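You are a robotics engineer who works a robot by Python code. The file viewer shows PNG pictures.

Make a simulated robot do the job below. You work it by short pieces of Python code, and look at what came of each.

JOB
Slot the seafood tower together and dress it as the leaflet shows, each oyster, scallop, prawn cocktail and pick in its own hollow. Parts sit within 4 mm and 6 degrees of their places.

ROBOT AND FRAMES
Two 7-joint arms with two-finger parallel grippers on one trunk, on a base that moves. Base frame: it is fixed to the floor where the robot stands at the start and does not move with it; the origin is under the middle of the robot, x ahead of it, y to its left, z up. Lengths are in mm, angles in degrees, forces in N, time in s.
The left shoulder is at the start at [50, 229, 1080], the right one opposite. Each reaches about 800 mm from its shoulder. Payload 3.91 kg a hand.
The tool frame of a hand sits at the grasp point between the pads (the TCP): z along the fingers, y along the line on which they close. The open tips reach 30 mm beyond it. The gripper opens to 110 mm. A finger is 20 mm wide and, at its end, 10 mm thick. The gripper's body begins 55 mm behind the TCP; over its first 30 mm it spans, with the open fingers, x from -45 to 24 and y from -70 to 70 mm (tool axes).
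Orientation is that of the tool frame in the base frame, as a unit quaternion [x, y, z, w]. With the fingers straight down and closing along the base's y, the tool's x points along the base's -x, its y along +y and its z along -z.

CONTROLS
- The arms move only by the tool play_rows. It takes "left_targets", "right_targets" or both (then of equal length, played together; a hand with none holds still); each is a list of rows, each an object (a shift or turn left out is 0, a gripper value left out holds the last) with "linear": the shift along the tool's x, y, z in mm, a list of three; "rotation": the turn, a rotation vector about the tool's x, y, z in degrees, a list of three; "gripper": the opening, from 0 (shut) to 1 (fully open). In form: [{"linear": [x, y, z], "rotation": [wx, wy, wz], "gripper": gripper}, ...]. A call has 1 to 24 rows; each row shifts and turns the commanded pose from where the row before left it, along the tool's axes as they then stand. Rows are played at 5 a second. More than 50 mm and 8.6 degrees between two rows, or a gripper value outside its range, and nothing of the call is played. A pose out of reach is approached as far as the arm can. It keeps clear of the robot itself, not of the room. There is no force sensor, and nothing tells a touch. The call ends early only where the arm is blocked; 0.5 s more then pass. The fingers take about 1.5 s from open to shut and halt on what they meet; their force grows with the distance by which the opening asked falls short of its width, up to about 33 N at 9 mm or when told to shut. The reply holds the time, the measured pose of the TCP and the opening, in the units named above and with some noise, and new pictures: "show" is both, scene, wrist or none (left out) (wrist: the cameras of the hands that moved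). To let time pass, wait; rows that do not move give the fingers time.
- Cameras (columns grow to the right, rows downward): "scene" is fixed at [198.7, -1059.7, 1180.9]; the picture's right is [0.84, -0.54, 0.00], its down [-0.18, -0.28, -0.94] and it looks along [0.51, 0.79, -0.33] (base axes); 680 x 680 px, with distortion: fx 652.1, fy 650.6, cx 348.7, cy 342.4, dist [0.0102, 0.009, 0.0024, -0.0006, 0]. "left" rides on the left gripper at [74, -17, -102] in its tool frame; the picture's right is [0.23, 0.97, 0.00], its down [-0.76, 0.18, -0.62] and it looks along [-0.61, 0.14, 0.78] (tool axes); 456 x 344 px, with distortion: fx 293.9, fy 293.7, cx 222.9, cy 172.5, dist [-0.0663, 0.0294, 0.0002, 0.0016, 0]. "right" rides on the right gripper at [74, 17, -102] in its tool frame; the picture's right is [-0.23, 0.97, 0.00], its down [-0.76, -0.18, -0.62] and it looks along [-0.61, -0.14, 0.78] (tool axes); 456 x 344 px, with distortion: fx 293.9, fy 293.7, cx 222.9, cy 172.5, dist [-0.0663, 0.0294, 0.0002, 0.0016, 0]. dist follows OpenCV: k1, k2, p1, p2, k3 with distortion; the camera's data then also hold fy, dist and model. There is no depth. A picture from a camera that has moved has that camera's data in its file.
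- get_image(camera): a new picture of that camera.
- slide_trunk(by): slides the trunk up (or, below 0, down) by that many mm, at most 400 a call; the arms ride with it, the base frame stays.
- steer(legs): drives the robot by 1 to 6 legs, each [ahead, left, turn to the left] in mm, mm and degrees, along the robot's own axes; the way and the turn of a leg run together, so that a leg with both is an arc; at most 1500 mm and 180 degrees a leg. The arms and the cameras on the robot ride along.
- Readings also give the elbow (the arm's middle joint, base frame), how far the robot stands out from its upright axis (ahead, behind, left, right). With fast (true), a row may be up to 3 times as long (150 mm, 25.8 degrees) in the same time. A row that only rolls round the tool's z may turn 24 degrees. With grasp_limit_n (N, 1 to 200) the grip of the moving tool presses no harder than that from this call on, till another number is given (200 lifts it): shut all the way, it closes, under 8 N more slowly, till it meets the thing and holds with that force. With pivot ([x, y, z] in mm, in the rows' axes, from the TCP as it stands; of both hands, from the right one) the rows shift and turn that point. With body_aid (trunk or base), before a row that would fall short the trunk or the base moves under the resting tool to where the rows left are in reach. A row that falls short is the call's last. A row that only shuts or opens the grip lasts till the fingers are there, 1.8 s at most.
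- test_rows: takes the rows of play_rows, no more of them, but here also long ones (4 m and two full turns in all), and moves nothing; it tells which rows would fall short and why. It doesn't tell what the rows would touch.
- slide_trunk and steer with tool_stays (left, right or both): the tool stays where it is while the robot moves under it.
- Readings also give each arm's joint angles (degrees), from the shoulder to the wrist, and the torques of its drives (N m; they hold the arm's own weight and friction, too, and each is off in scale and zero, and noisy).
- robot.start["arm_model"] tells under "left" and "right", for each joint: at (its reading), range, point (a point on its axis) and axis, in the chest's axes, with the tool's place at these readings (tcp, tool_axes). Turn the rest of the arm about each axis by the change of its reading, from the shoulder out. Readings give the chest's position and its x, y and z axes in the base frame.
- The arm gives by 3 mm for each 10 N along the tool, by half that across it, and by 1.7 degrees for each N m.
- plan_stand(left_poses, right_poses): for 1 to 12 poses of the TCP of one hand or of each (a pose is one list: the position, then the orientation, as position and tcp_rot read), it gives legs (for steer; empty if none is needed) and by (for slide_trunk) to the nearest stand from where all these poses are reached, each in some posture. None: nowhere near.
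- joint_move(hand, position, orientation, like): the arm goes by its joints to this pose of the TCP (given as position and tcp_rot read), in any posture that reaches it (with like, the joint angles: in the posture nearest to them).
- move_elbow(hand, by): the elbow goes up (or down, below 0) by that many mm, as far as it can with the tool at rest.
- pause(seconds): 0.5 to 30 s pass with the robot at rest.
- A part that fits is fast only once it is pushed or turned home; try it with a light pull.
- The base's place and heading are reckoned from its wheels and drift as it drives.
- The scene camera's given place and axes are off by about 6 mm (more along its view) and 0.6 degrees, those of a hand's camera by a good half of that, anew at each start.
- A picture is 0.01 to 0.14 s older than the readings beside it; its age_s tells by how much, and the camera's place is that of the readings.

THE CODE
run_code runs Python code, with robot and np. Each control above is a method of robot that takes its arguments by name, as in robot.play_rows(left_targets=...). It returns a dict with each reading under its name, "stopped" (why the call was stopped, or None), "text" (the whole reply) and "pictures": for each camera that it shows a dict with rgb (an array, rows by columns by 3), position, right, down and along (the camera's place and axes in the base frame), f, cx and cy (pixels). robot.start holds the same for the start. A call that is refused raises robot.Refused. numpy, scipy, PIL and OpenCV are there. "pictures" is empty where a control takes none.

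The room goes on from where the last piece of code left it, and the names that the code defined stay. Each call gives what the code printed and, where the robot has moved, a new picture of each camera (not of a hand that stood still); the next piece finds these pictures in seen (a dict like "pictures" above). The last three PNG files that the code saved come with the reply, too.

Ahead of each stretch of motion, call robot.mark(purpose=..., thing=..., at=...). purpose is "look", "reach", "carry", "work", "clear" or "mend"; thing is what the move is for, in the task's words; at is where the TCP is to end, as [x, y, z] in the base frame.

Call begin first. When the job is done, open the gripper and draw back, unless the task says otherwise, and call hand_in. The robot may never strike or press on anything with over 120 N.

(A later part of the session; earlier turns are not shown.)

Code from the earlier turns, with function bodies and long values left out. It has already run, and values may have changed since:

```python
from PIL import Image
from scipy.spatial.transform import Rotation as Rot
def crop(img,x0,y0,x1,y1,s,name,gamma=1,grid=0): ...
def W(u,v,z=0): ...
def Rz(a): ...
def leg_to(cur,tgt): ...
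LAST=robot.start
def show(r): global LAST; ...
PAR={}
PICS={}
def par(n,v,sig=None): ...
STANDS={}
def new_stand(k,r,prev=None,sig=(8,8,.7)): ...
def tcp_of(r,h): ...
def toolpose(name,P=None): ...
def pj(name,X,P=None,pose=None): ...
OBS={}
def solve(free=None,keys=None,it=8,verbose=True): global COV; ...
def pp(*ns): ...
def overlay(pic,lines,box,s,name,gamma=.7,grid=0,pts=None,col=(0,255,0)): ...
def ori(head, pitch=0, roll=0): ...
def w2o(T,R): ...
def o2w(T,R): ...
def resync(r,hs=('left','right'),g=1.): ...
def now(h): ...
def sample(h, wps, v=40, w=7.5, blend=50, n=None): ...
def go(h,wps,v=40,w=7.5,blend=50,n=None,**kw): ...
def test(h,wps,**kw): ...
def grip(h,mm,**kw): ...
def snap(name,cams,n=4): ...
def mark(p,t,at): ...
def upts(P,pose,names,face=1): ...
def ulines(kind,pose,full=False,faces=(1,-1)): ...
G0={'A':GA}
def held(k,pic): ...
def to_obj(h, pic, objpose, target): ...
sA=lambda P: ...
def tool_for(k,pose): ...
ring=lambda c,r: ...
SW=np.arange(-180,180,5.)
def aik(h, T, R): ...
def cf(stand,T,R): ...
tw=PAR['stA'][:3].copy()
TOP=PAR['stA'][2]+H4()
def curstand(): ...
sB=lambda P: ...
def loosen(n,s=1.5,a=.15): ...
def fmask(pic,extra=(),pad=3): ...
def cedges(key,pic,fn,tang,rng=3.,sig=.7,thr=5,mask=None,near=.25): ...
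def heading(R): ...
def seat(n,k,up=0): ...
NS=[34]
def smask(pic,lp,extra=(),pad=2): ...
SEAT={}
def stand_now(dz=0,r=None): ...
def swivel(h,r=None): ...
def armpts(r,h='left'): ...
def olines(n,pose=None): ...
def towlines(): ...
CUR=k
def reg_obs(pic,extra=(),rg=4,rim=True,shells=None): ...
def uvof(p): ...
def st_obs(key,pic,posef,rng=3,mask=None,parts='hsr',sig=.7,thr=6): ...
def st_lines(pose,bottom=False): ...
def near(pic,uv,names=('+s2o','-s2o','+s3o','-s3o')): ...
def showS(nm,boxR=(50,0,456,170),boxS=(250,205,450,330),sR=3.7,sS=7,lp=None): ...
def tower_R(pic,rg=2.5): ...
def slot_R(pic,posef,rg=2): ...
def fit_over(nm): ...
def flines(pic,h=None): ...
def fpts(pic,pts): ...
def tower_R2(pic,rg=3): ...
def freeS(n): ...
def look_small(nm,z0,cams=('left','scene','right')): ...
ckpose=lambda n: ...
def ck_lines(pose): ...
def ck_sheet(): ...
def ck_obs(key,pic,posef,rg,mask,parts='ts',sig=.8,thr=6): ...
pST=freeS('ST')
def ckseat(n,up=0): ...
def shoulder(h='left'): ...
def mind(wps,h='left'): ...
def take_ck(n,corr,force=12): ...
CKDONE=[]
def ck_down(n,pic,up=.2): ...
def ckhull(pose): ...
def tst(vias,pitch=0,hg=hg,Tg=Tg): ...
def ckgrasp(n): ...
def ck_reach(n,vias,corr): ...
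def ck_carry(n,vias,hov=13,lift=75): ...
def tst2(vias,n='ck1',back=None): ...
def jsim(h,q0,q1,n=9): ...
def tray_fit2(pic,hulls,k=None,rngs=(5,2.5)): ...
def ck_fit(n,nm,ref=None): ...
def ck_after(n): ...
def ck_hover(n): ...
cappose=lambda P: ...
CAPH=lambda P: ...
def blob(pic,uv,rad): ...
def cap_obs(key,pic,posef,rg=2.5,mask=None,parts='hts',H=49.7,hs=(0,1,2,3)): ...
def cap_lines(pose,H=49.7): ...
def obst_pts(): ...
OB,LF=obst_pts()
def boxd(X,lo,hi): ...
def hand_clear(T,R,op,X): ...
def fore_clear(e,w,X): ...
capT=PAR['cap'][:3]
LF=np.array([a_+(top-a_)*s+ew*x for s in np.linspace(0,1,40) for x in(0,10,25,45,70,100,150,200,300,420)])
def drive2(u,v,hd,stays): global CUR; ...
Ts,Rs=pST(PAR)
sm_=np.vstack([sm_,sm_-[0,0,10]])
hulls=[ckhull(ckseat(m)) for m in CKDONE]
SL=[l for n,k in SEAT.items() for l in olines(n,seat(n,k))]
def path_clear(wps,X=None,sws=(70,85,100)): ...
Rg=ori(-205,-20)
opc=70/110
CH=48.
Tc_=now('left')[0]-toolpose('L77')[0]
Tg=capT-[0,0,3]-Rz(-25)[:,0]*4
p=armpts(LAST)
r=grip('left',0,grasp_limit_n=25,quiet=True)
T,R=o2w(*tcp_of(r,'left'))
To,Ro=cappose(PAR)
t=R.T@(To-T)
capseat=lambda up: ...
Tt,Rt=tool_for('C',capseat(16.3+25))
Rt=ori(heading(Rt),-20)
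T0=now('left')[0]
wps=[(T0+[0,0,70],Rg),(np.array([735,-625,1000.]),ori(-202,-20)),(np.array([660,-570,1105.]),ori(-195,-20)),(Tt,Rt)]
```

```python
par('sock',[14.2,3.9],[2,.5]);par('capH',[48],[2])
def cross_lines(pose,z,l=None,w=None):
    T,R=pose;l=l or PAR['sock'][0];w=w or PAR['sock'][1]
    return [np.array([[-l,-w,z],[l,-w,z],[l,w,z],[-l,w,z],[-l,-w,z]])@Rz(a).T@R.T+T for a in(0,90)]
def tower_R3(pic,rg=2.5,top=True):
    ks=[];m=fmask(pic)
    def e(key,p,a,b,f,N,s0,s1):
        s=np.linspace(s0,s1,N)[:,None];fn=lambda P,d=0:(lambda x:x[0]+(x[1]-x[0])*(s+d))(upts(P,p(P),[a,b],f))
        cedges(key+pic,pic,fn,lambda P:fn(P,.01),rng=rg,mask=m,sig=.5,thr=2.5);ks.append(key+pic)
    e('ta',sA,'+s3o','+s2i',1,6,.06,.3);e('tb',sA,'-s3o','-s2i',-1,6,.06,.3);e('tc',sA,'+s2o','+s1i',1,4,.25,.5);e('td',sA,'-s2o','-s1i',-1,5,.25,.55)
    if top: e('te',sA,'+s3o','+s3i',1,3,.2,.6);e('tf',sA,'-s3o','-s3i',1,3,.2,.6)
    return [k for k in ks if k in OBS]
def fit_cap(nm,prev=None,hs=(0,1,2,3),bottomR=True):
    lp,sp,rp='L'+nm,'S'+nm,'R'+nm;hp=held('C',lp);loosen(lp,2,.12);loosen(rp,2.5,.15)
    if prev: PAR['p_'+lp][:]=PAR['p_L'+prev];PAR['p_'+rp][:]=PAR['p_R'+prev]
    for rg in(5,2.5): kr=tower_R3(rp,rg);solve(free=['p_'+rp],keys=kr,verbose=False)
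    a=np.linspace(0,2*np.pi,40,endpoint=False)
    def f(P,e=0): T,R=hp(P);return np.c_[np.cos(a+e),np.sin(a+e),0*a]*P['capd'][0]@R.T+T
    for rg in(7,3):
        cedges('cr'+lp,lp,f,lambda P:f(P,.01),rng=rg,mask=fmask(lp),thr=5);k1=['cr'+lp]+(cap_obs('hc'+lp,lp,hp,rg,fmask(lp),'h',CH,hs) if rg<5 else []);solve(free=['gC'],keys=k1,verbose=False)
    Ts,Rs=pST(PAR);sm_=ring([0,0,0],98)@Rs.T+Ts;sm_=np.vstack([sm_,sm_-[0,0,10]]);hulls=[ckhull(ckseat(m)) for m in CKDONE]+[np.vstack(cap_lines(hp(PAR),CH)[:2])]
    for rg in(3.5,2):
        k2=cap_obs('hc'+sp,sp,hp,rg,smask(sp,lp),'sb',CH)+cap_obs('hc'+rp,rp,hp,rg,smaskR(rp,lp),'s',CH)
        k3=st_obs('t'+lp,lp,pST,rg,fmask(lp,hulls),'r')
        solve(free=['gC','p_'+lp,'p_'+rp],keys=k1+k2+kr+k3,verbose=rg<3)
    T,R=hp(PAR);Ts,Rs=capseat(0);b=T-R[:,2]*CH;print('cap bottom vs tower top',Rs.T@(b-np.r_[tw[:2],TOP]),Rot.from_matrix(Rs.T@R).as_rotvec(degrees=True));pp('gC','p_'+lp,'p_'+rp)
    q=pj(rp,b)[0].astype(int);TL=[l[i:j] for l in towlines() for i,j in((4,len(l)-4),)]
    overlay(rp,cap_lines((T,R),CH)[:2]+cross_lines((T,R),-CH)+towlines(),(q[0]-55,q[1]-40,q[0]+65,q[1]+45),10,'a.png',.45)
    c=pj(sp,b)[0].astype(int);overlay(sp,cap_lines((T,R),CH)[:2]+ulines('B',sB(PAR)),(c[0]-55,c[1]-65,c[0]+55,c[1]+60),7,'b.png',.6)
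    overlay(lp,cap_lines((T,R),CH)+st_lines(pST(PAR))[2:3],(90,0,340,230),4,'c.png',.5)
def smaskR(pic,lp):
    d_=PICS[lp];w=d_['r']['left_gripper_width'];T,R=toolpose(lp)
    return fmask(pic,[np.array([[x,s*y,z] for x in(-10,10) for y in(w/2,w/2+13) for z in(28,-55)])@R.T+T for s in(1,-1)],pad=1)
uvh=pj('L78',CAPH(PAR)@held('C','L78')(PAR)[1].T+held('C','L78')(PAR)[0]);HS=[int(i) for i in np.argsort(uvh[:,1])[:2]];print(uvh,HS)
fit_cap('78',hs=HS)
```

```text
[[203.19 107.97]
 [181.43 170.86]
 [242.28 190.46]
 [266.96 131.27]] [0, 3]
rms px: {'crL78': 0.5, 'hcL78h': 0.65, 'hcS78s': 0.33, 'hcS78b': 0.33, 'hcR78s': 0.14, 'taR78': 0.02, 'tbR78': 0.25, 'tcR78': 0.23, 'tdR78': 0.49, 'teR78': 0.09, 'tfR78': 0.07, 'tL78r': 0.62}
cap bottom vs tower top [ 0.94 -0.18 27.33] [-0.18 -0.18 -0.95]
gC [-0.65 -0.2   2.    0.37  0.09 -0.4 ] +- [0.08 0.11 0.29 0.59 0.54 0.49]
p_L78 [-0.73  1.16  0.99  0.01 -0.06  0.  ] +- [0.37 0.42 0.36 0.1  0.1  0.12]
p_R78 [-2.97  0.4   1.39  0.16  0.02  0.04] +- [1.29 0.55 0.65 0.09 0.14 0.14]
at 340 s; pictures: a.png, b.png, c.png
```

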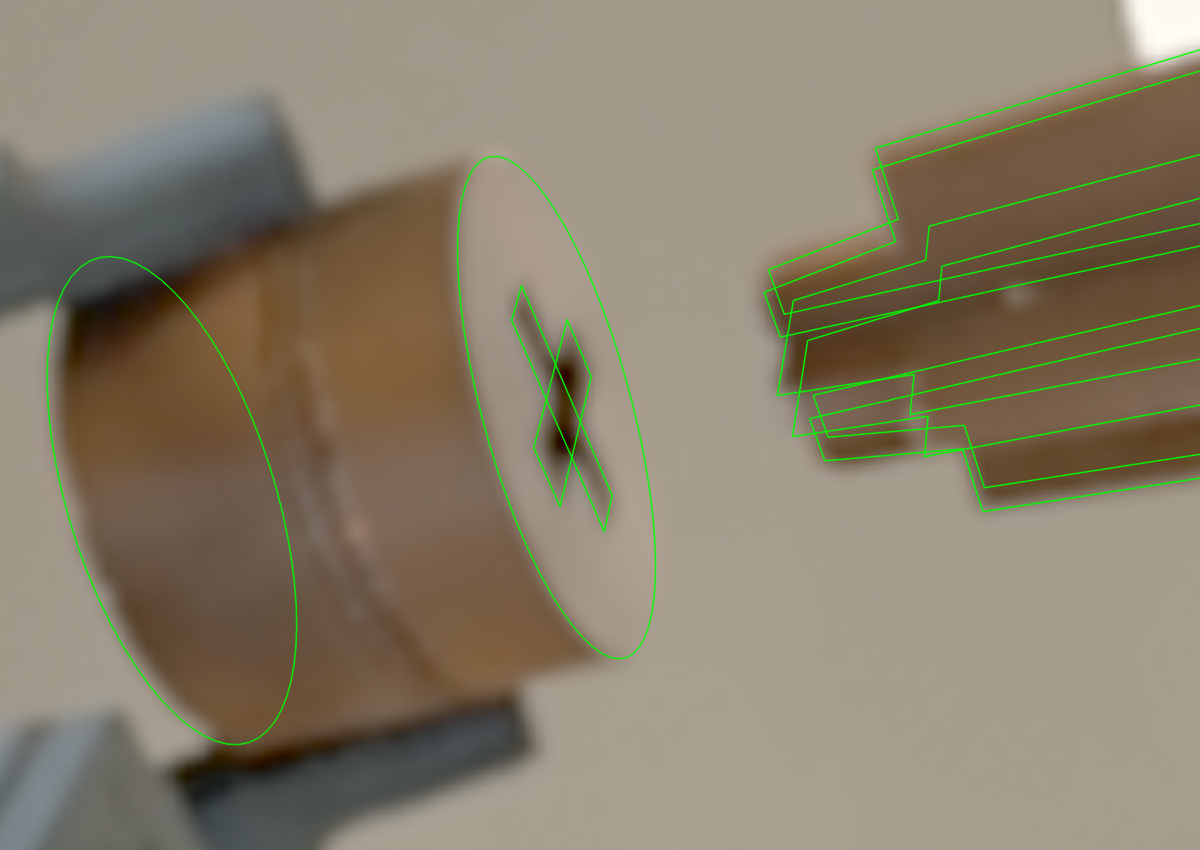

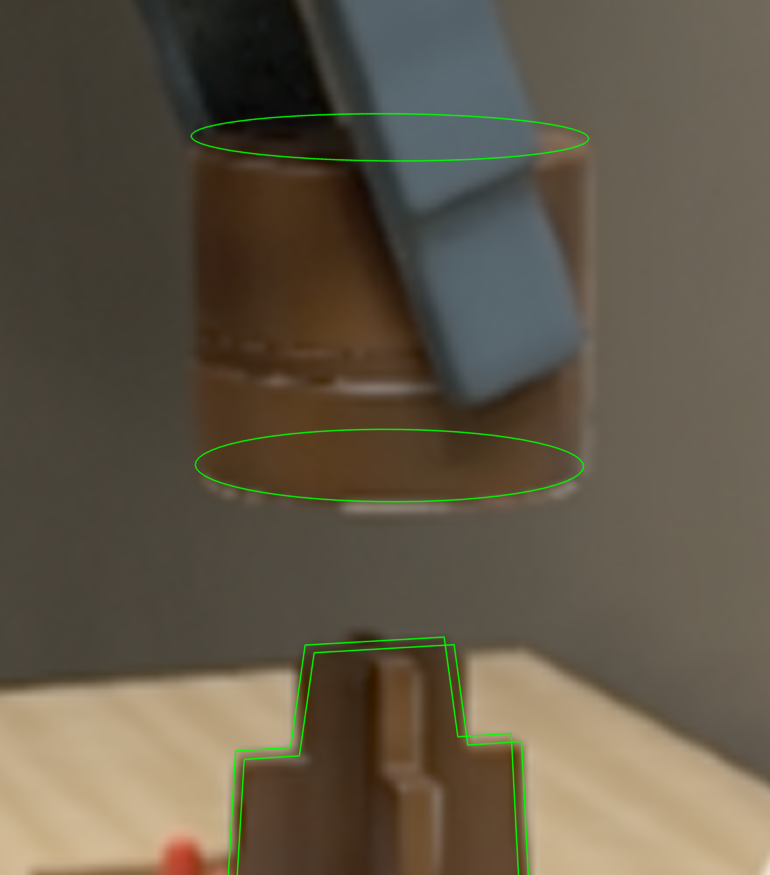

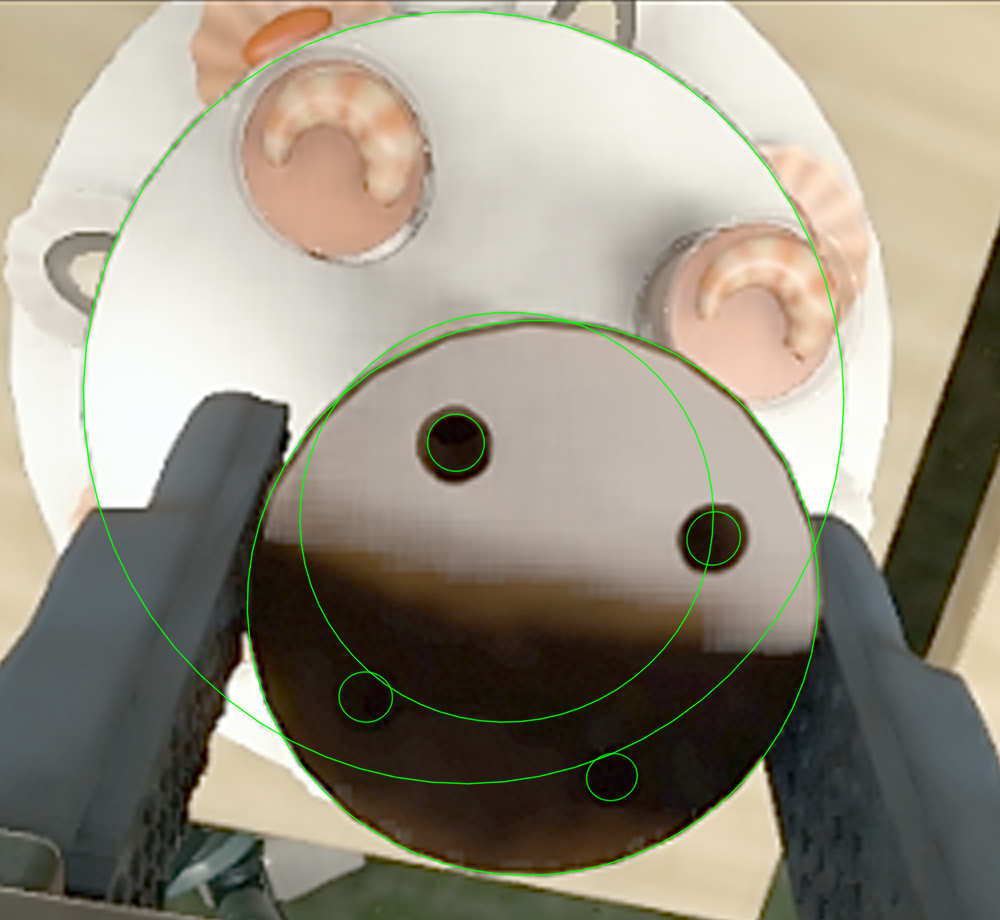

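```python
PAR['capd'][0]=29.1;PAR['capd'][2]=3.4;fit_cap('78',hs=HS)
T,R=held('C','L78')(PAR);Tn,Rn=to_obj('left','L78',(T,R),(np.r_[tw[:2],TOP+3.5+CH],Rz(-16.3)))
go('left',[(Tn+[0,0,10],Rn),(Tn,Rn)],v=[8,5],blend=3,g=0,quiet=True)
snap('79',['left','scene','right'],8);NS[0]=79;fit_cap('79','78',HS)
```

```text
rms px: {'crL78': 0.5, 'hcL78h': 0.32, 'hcS78s': 0.58, 'hcS78b': 0.42, 'hcR78s': 0.04, 'taR78': 0.08, 'tbR78': 0.25, 'tcR78': 0.21, 'tdR78': 0.46, 'teR78': 0.1, 'tfR78': 0.08, 'tL78r': 0.46}
cap bottom vs tower top [ 1.04 -0.08 27.4 ] [ 0.03 -0.47 -0.75]
gC [-0.88 -0.39  1.18  0.61 -0.24 -0.21] +- [0.08 0.11 0.29 0.58 0.53 0.48]
p_L78 [-0.62  1.25  1.89  0.   -0.02  0.  ] +- [0.37 0.42 0.37 0.1  0.1  0.12]
p_R78 [-2.93  0.45  1.41  0.15  0.01  0.04] +- [1.29 0.55 0.65 0.09 0.14 0.14]
L79 cam-tcp [ 1.49  0.36 -1.98] [-0.13  0.02  0.03]
R79 cam-tcp [2.1  1.51 0.66] [-0.06 -0.01 -0.19]
rms px: {'crL79': 0.19, 'hcL79h': 0.29, 'hcS79s': 0.65, 'hcS79b': 0.84, 'hcR79s': 0.08, 'taR79': 0.11, 'tbR79': 0.23, 'tcR79': 0.21, 'tdR79': 0.5, 'teR79': 0.05, 'tfR79': 0.1, 'tL79r': 0.73}
cap bottom vs tower top [-1.05  2.24  3.4 ] [ 0.3  -0.32  0.4 ]
gC [-0.85 -0.35  1.43  0.57 -0.7  -0.04] +- [0.07 0.11 0.29 0.57 0.55 0.47]
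p_L79 [0.31 2.43 1.21 0.06 0.02 0.  ] +- [0.38 0.4  0.39 0.11 0.1  0.12]
p_R79 [-3.09  0.32  1.16  0.16  0.02  0.04] +- [1.29 0.55 0.66 0.09 0.14 0.14]
at 341 s; pictures: scene, left, a.png, b.png, c.png
```

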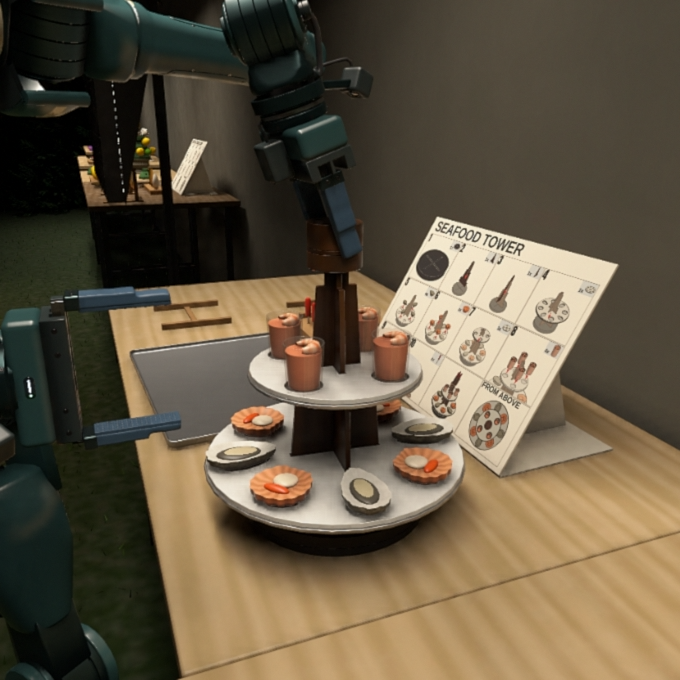

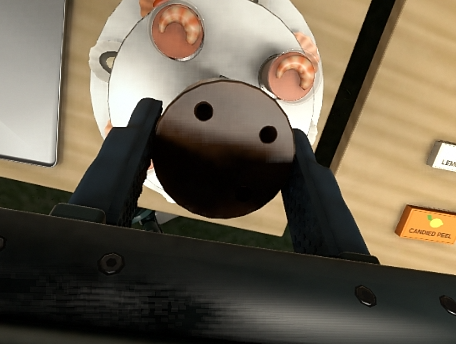

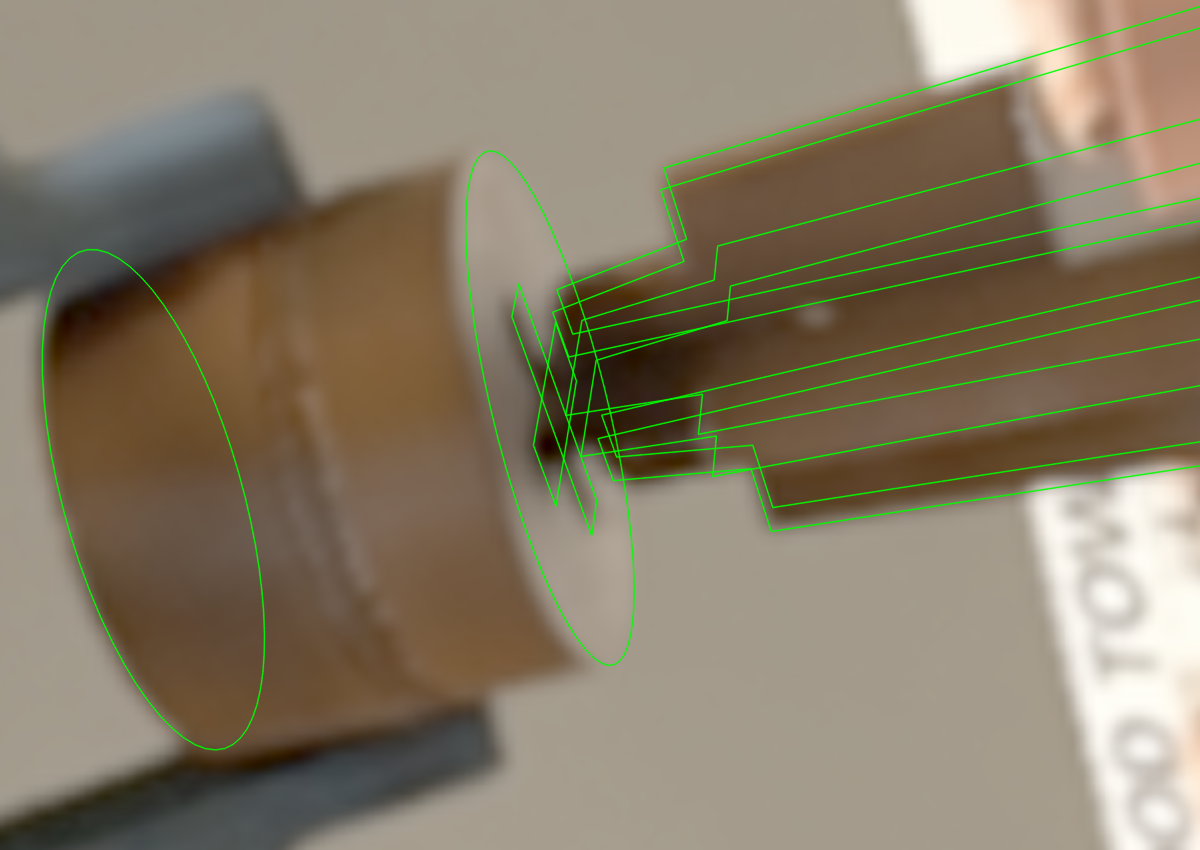

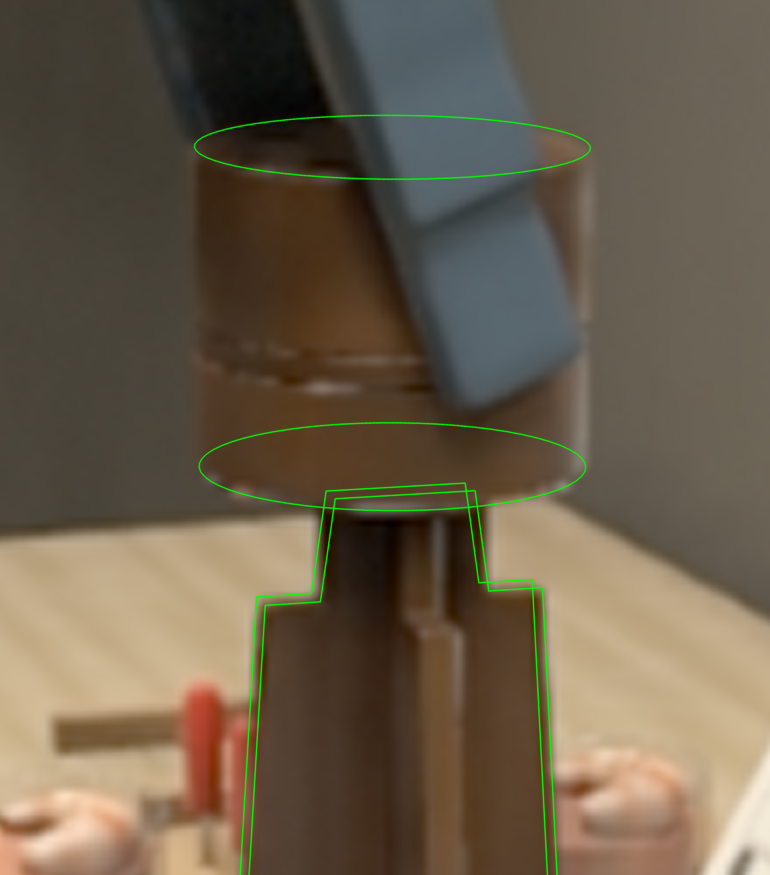

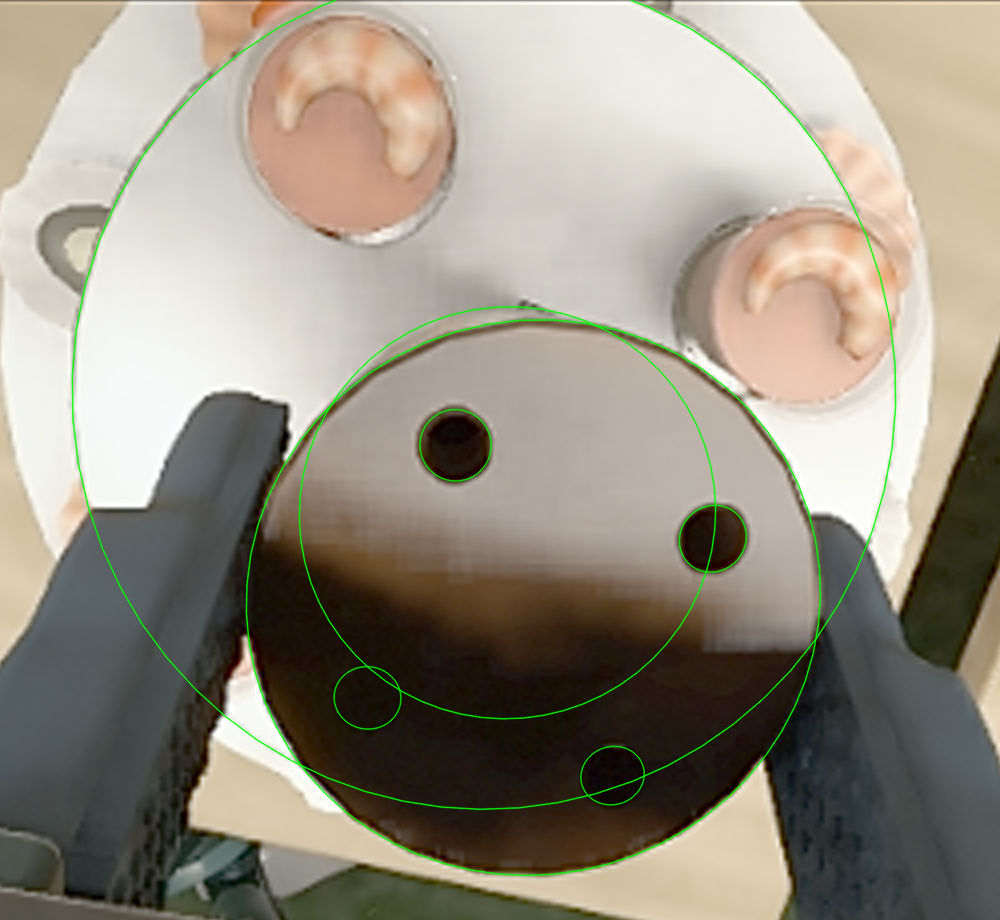

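```python
def cap_shift(nm,up):
    T,R=held('C','L'+nm)(PAR);b=T-R[:,2]*CH;return np.r_[tw[:2],TOP+up]-b
Tn,Rn=now('left');dT=cap_shift('79',2);print(dT)
go('left',[(Tn+dT,Rn)],v=3,g=0,quiet=True)
snap('80',['left','scene','right'],8);NS[0]=80;fit_cap('80','79',HS)
```

```text
[ 0.38 -2.45 -1.4 ]
L80 cam-tcp [ 0.72 -1.18  0.72] [-0.14 -0.02  0.09]
R80 cam-tcp [2.08 1.41 0.76] [-0.06 -0.   -0.19]
rms px: {'crL80': 0.38, 'hcL80h': 0.32, 'hcS80s': 0.79, 'hcS80b': 0.59, 'hcR80s': 0.09, 'taR80': 0.1, 'tbR80': 0.2, 'tcR80': 0.27, 'tdR80': 0.44, 'teR80': 0.01, 'tfR80': 0.02, 'tL80r': 0.67}
cap bottom vs tower top [ 0.32 -1.31  1.02] [-0.28 -0.29  0.28]
gC [-0.89 -0.3   1.29 -0.   -0.62 -0.13] +- [0.08 0.11 0.3  0.59 0.56 0.48]
p_L80 [-0.32  2.89  0.26  0.03 -0.04  0.  ] +- [0.38 0.4  0.4  0.11 0.11 0.12]
p_R80 [-3.24  0.25  0.99  0.15  0.02  0.04] +- [1.27 0.55 0.65 0.09 0.14 0.14]
at 342 s; pictures: scene, left, a.png, b.png, c.png
```

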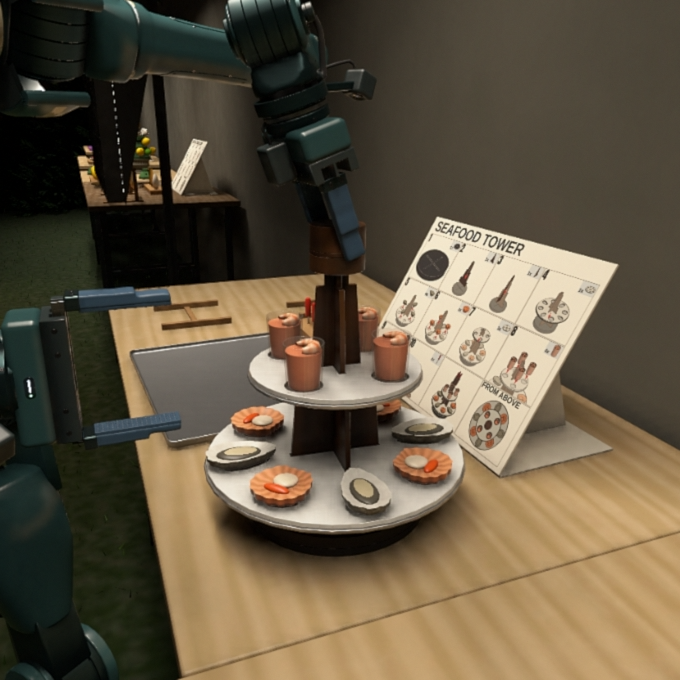

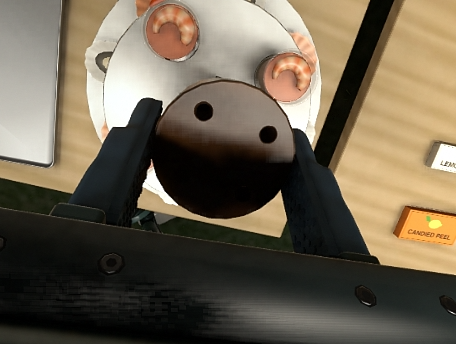

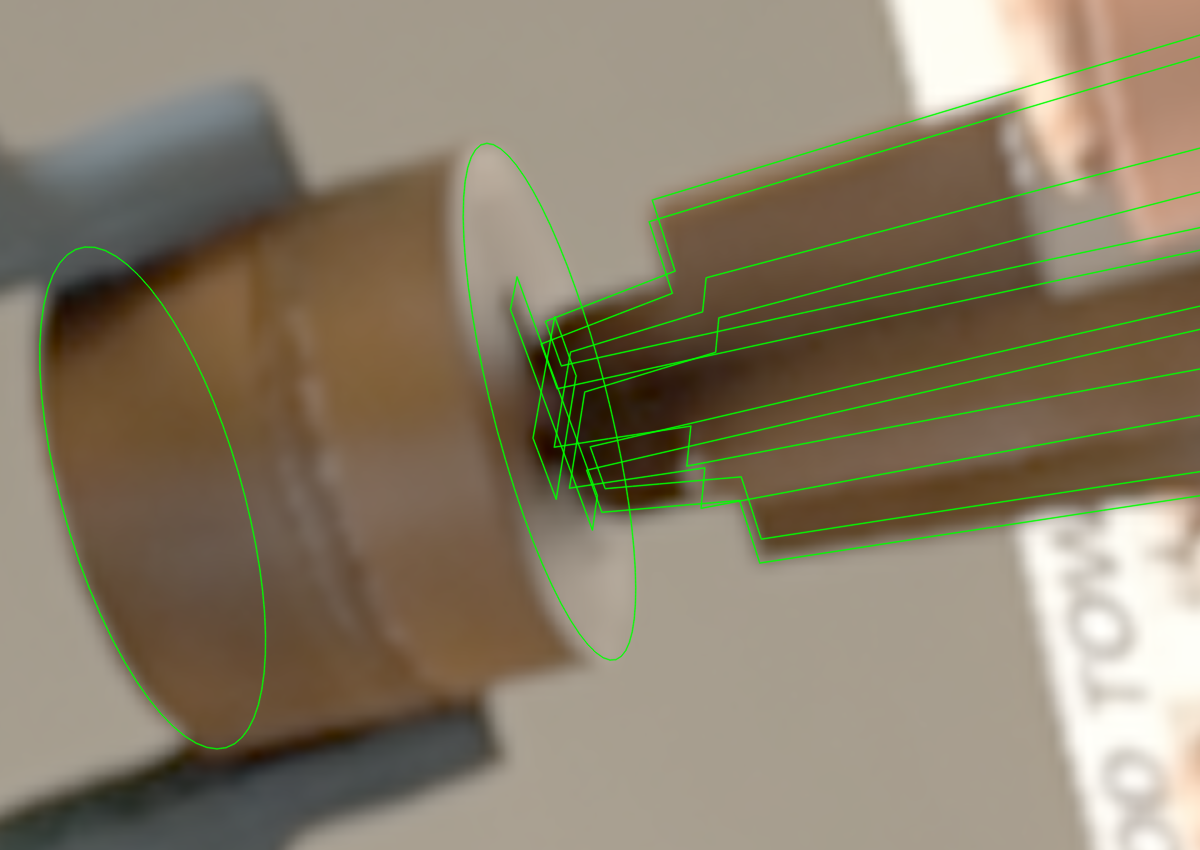

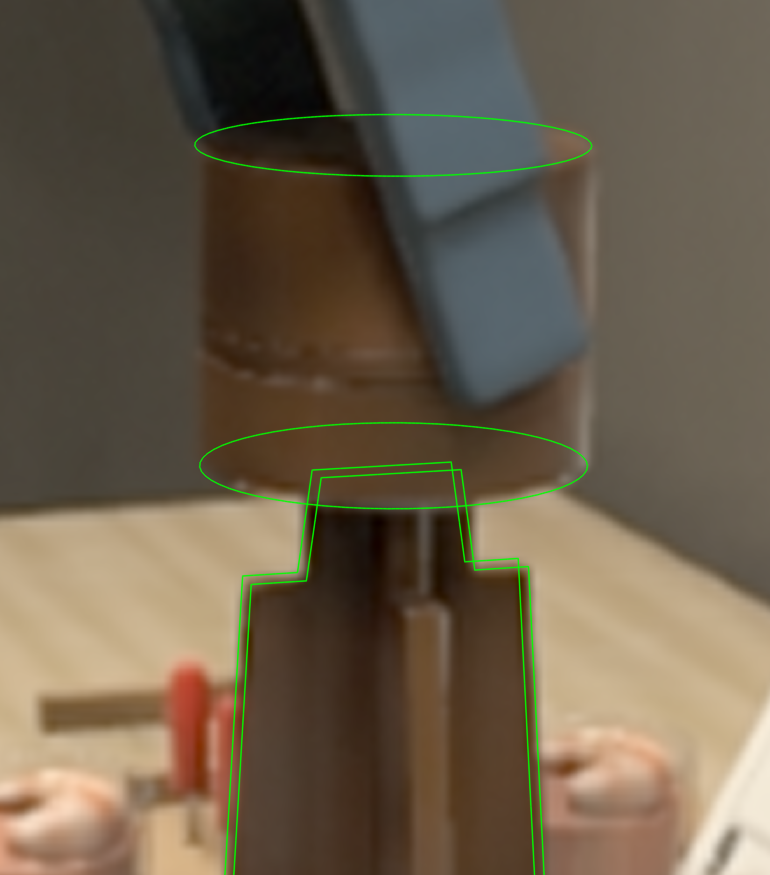

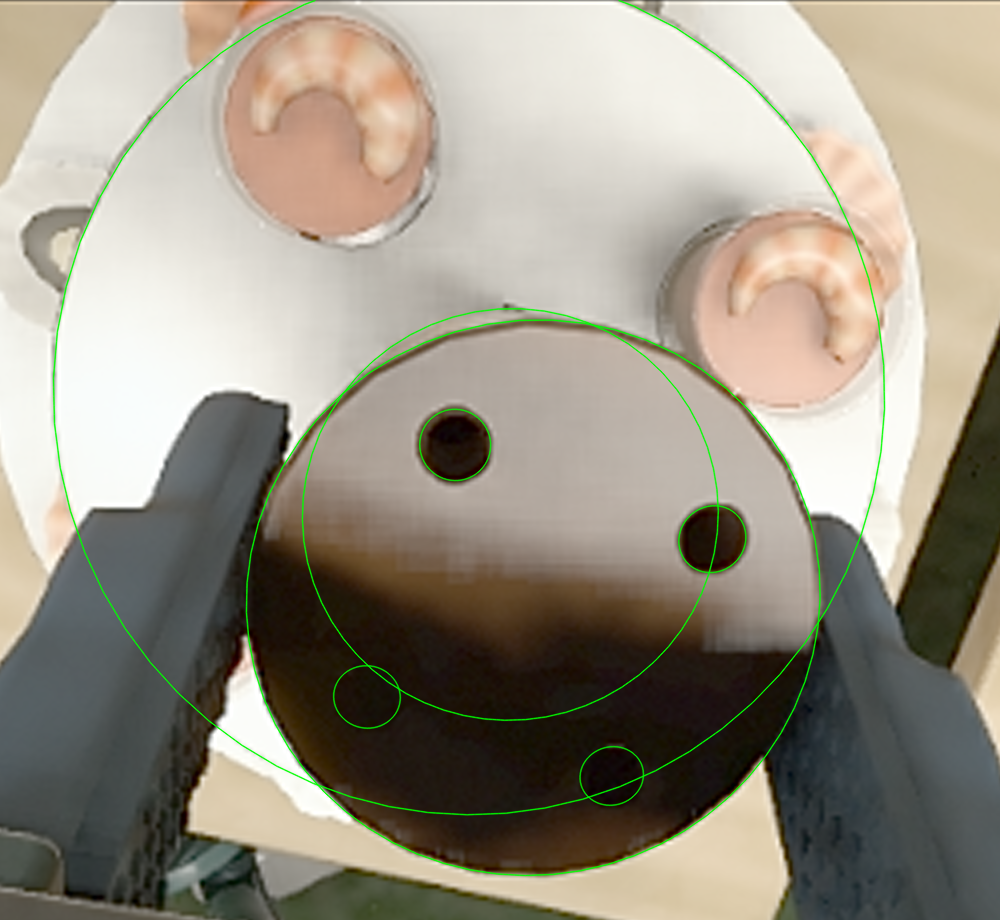

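```python
Tn,Rn=now('left');dT=Rz(-16.3)@[-.4,.85,0];z0=o2w(*tcp_of(LAST,'left'))[0]
r=go('left',[(Tn+dT-[0,0,1],Rn),(Tn+dT-[0,0,6.5],Rn)],v=[1.2,3],blend=0,g=0,quiet=True);print(o2w(*tcp_of(r,'left'))[0]-z0)
snap('81',['left','scene','right'],8);NS[0]=81;fit_cap('81','80',HS)
```

```text
[-0.44  3.7  -5.1 ]
L81 cam-tcp [ 0.67  0.39 -0.25] [ 0.    0.15 -0.01]
R81 cam-tcp [2.1  1.51 0.66] [-0.04 -0.   -0.2 ]
rms px: {'crL81': 0.21, 'hcL81h': 0.31, 'hcS81s': 0.76, 'hcS81b': 0.4, 'hcR81s': 0.07, 'taR81': 0.07, 'tbR81': 0.22, 'tcR81': 0.18, 'tdR81': 0.45, 'teR81': 0.1, 'tfR81': 0.09, 'tL81r': 0.59}
cap bottom vs tower top [-0.45 -0.12 -3.36] [ 0.11 -0.55  0.44]
gC [-0.85 -0.32  1.45  0.36 -0.8  -0.05] +- [0.07 0.11 0.29 0.56 0.54 0.47]
p_L81 [-0.35  1.07  0.37 -0.   -0.04  0.  ] +- [0.36 0.39 0.37 0.11 0.1  0.12]
p_R81 [-3.14  0.32  1.04  0.13  0.01  0.04] +- [1.27 0.55 0.65 0.09 0.14 0.14]
at 343 s; pictures: scene, left, a.png, b.png, c.png
```

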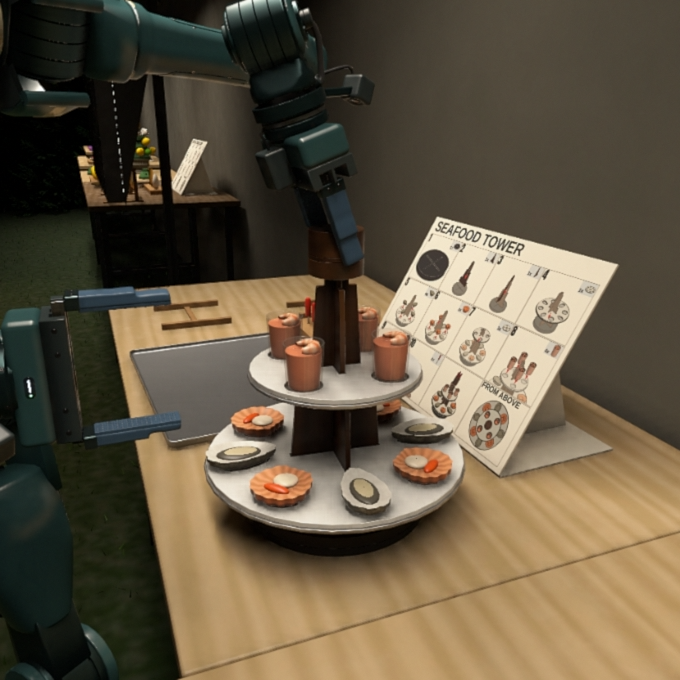

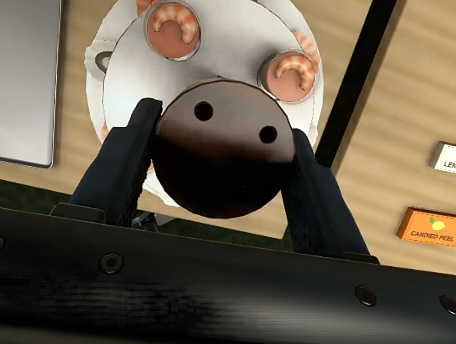

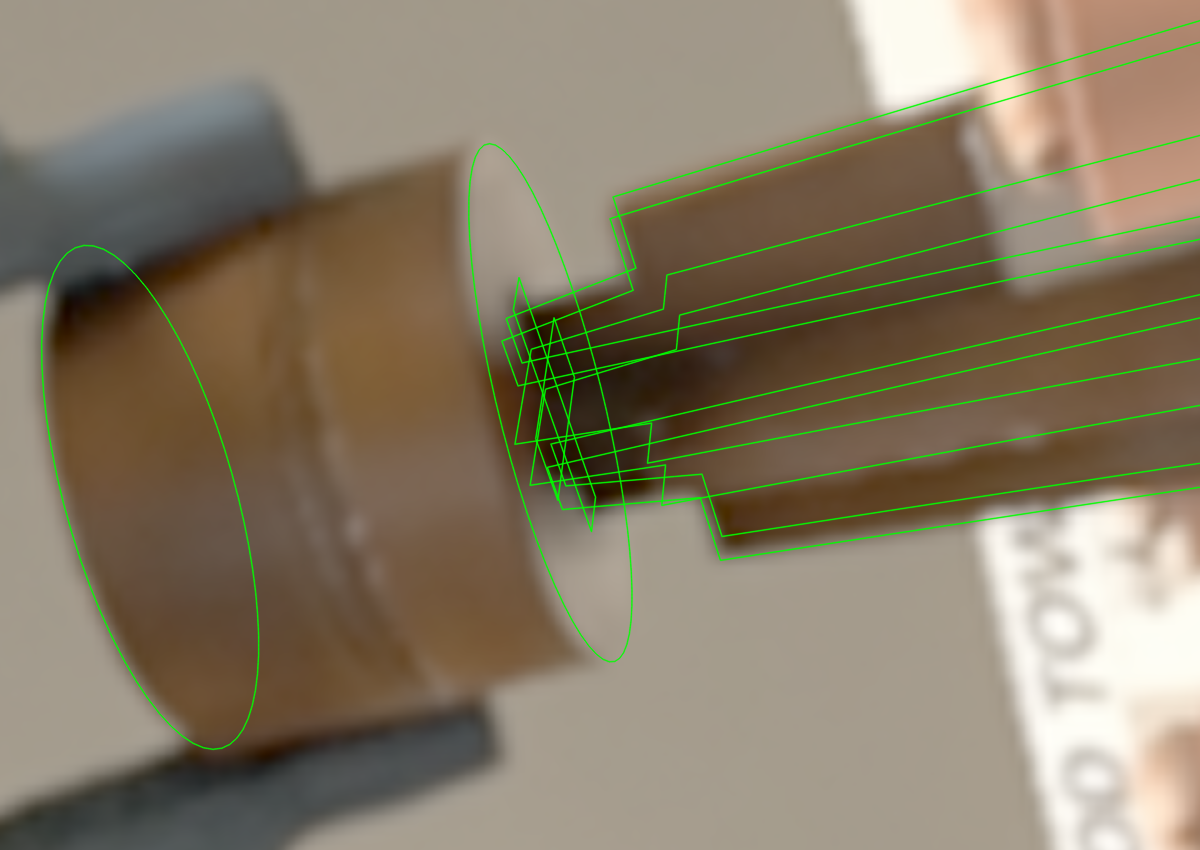

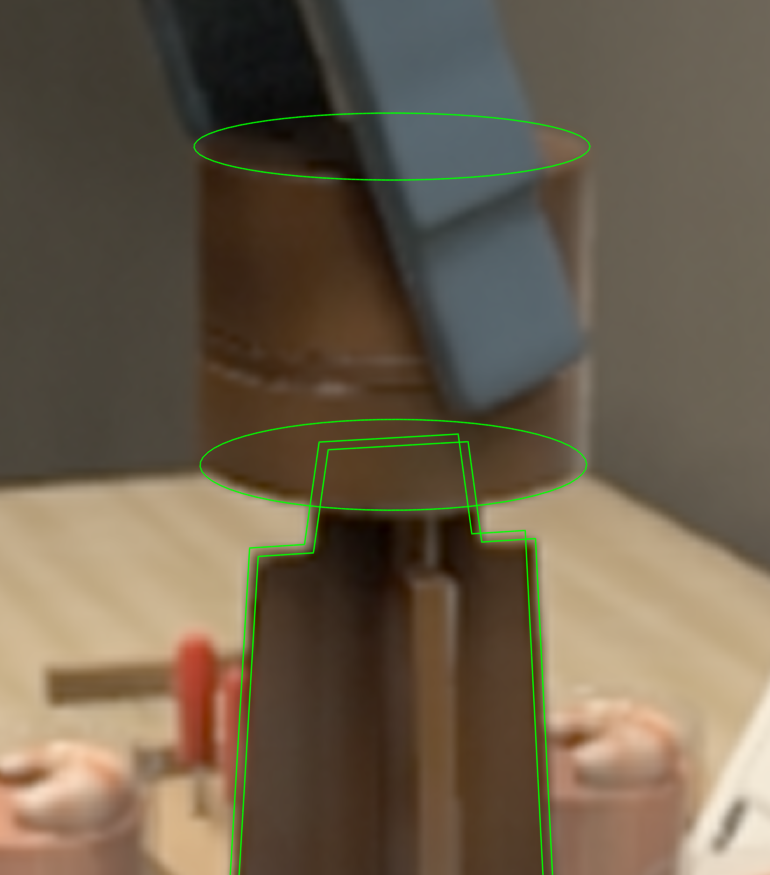

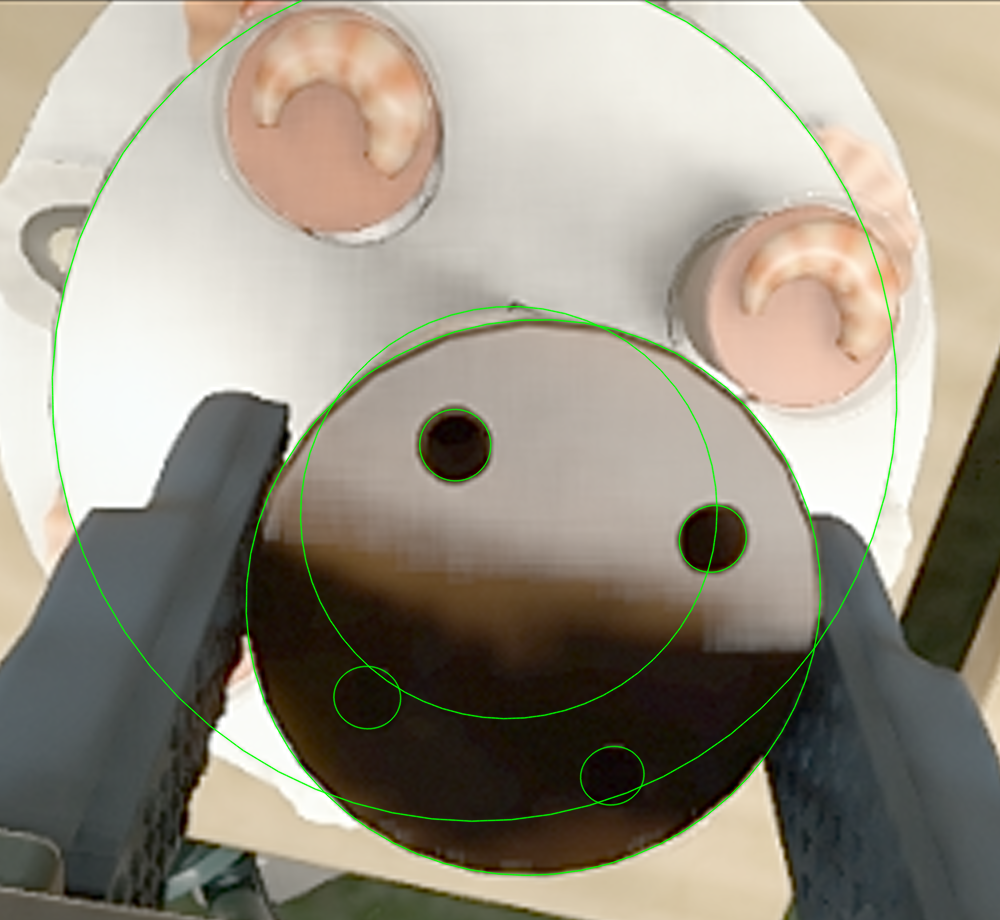

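```python
Tn,Rn=now('left');z0=o2w(*tcp_of(LAST,'left'))[0]
r=go('left',[(Tn-[0,0,14.2],Rn)],v=4.5,g=0,quiet=True);print(o2w(*tcp_of(r,'left'))[0]-z0)
snap('82',['left','scene','right'],8);NS[0]=82;fit_cap('82','81',HS)
Image.fromarray(np.hstack([crop(PICS['R82']['rgb'],135,55,235,140,7,None,.45),crop(PICS['S82']['rgb'],295,230,380,315,7,None,.6)])).save('c.png')
```

```text
[  0.11  -1.   -13.  ]
L82 cam-tcp [2.02 0.3  0.29] [ 0.18 -0.18  0.07]
R82 cam-tcp [2.1  1.51 0.66] [-0.03 -0.01 -0.2 ]
rms px: {'crL82': 0.19, 'hcL82h': 0.34, 'hcS82s': 0.65, 'hcS82b': 0.45, 'hcR82s': 0.07, 'taR82': 0.1, 'tbR82': 0.2, 'tcR82': 0.21, 'tdR82': 0.5, 'teR82': 0.1, 'tfR82': 0.04, 'tL82r': 0.74}
cap bottom vs tower top [ -0.31   0.19 -15.91] [ 0.35 -0.47  0.37]
gC [-0.82 -0.37  1.37  0.62 -0.4  -0.06] +- [0.07 0.11 0.28 0.56 0.52 0.48]
p_L82 [-0.94  2.22  0.88  0.02 -0.03  0.  ] +- [0.35 0.37 0.36 0.11 0.11 0.12]
p_R82 [-2.85  0.3   0.65  0.14  0.02  0.04] +- [1.27 0.55 0.65 0.09 0.14 0.14]
at 344 s; pictures: scene, left, a.png, b.png, c.png
```

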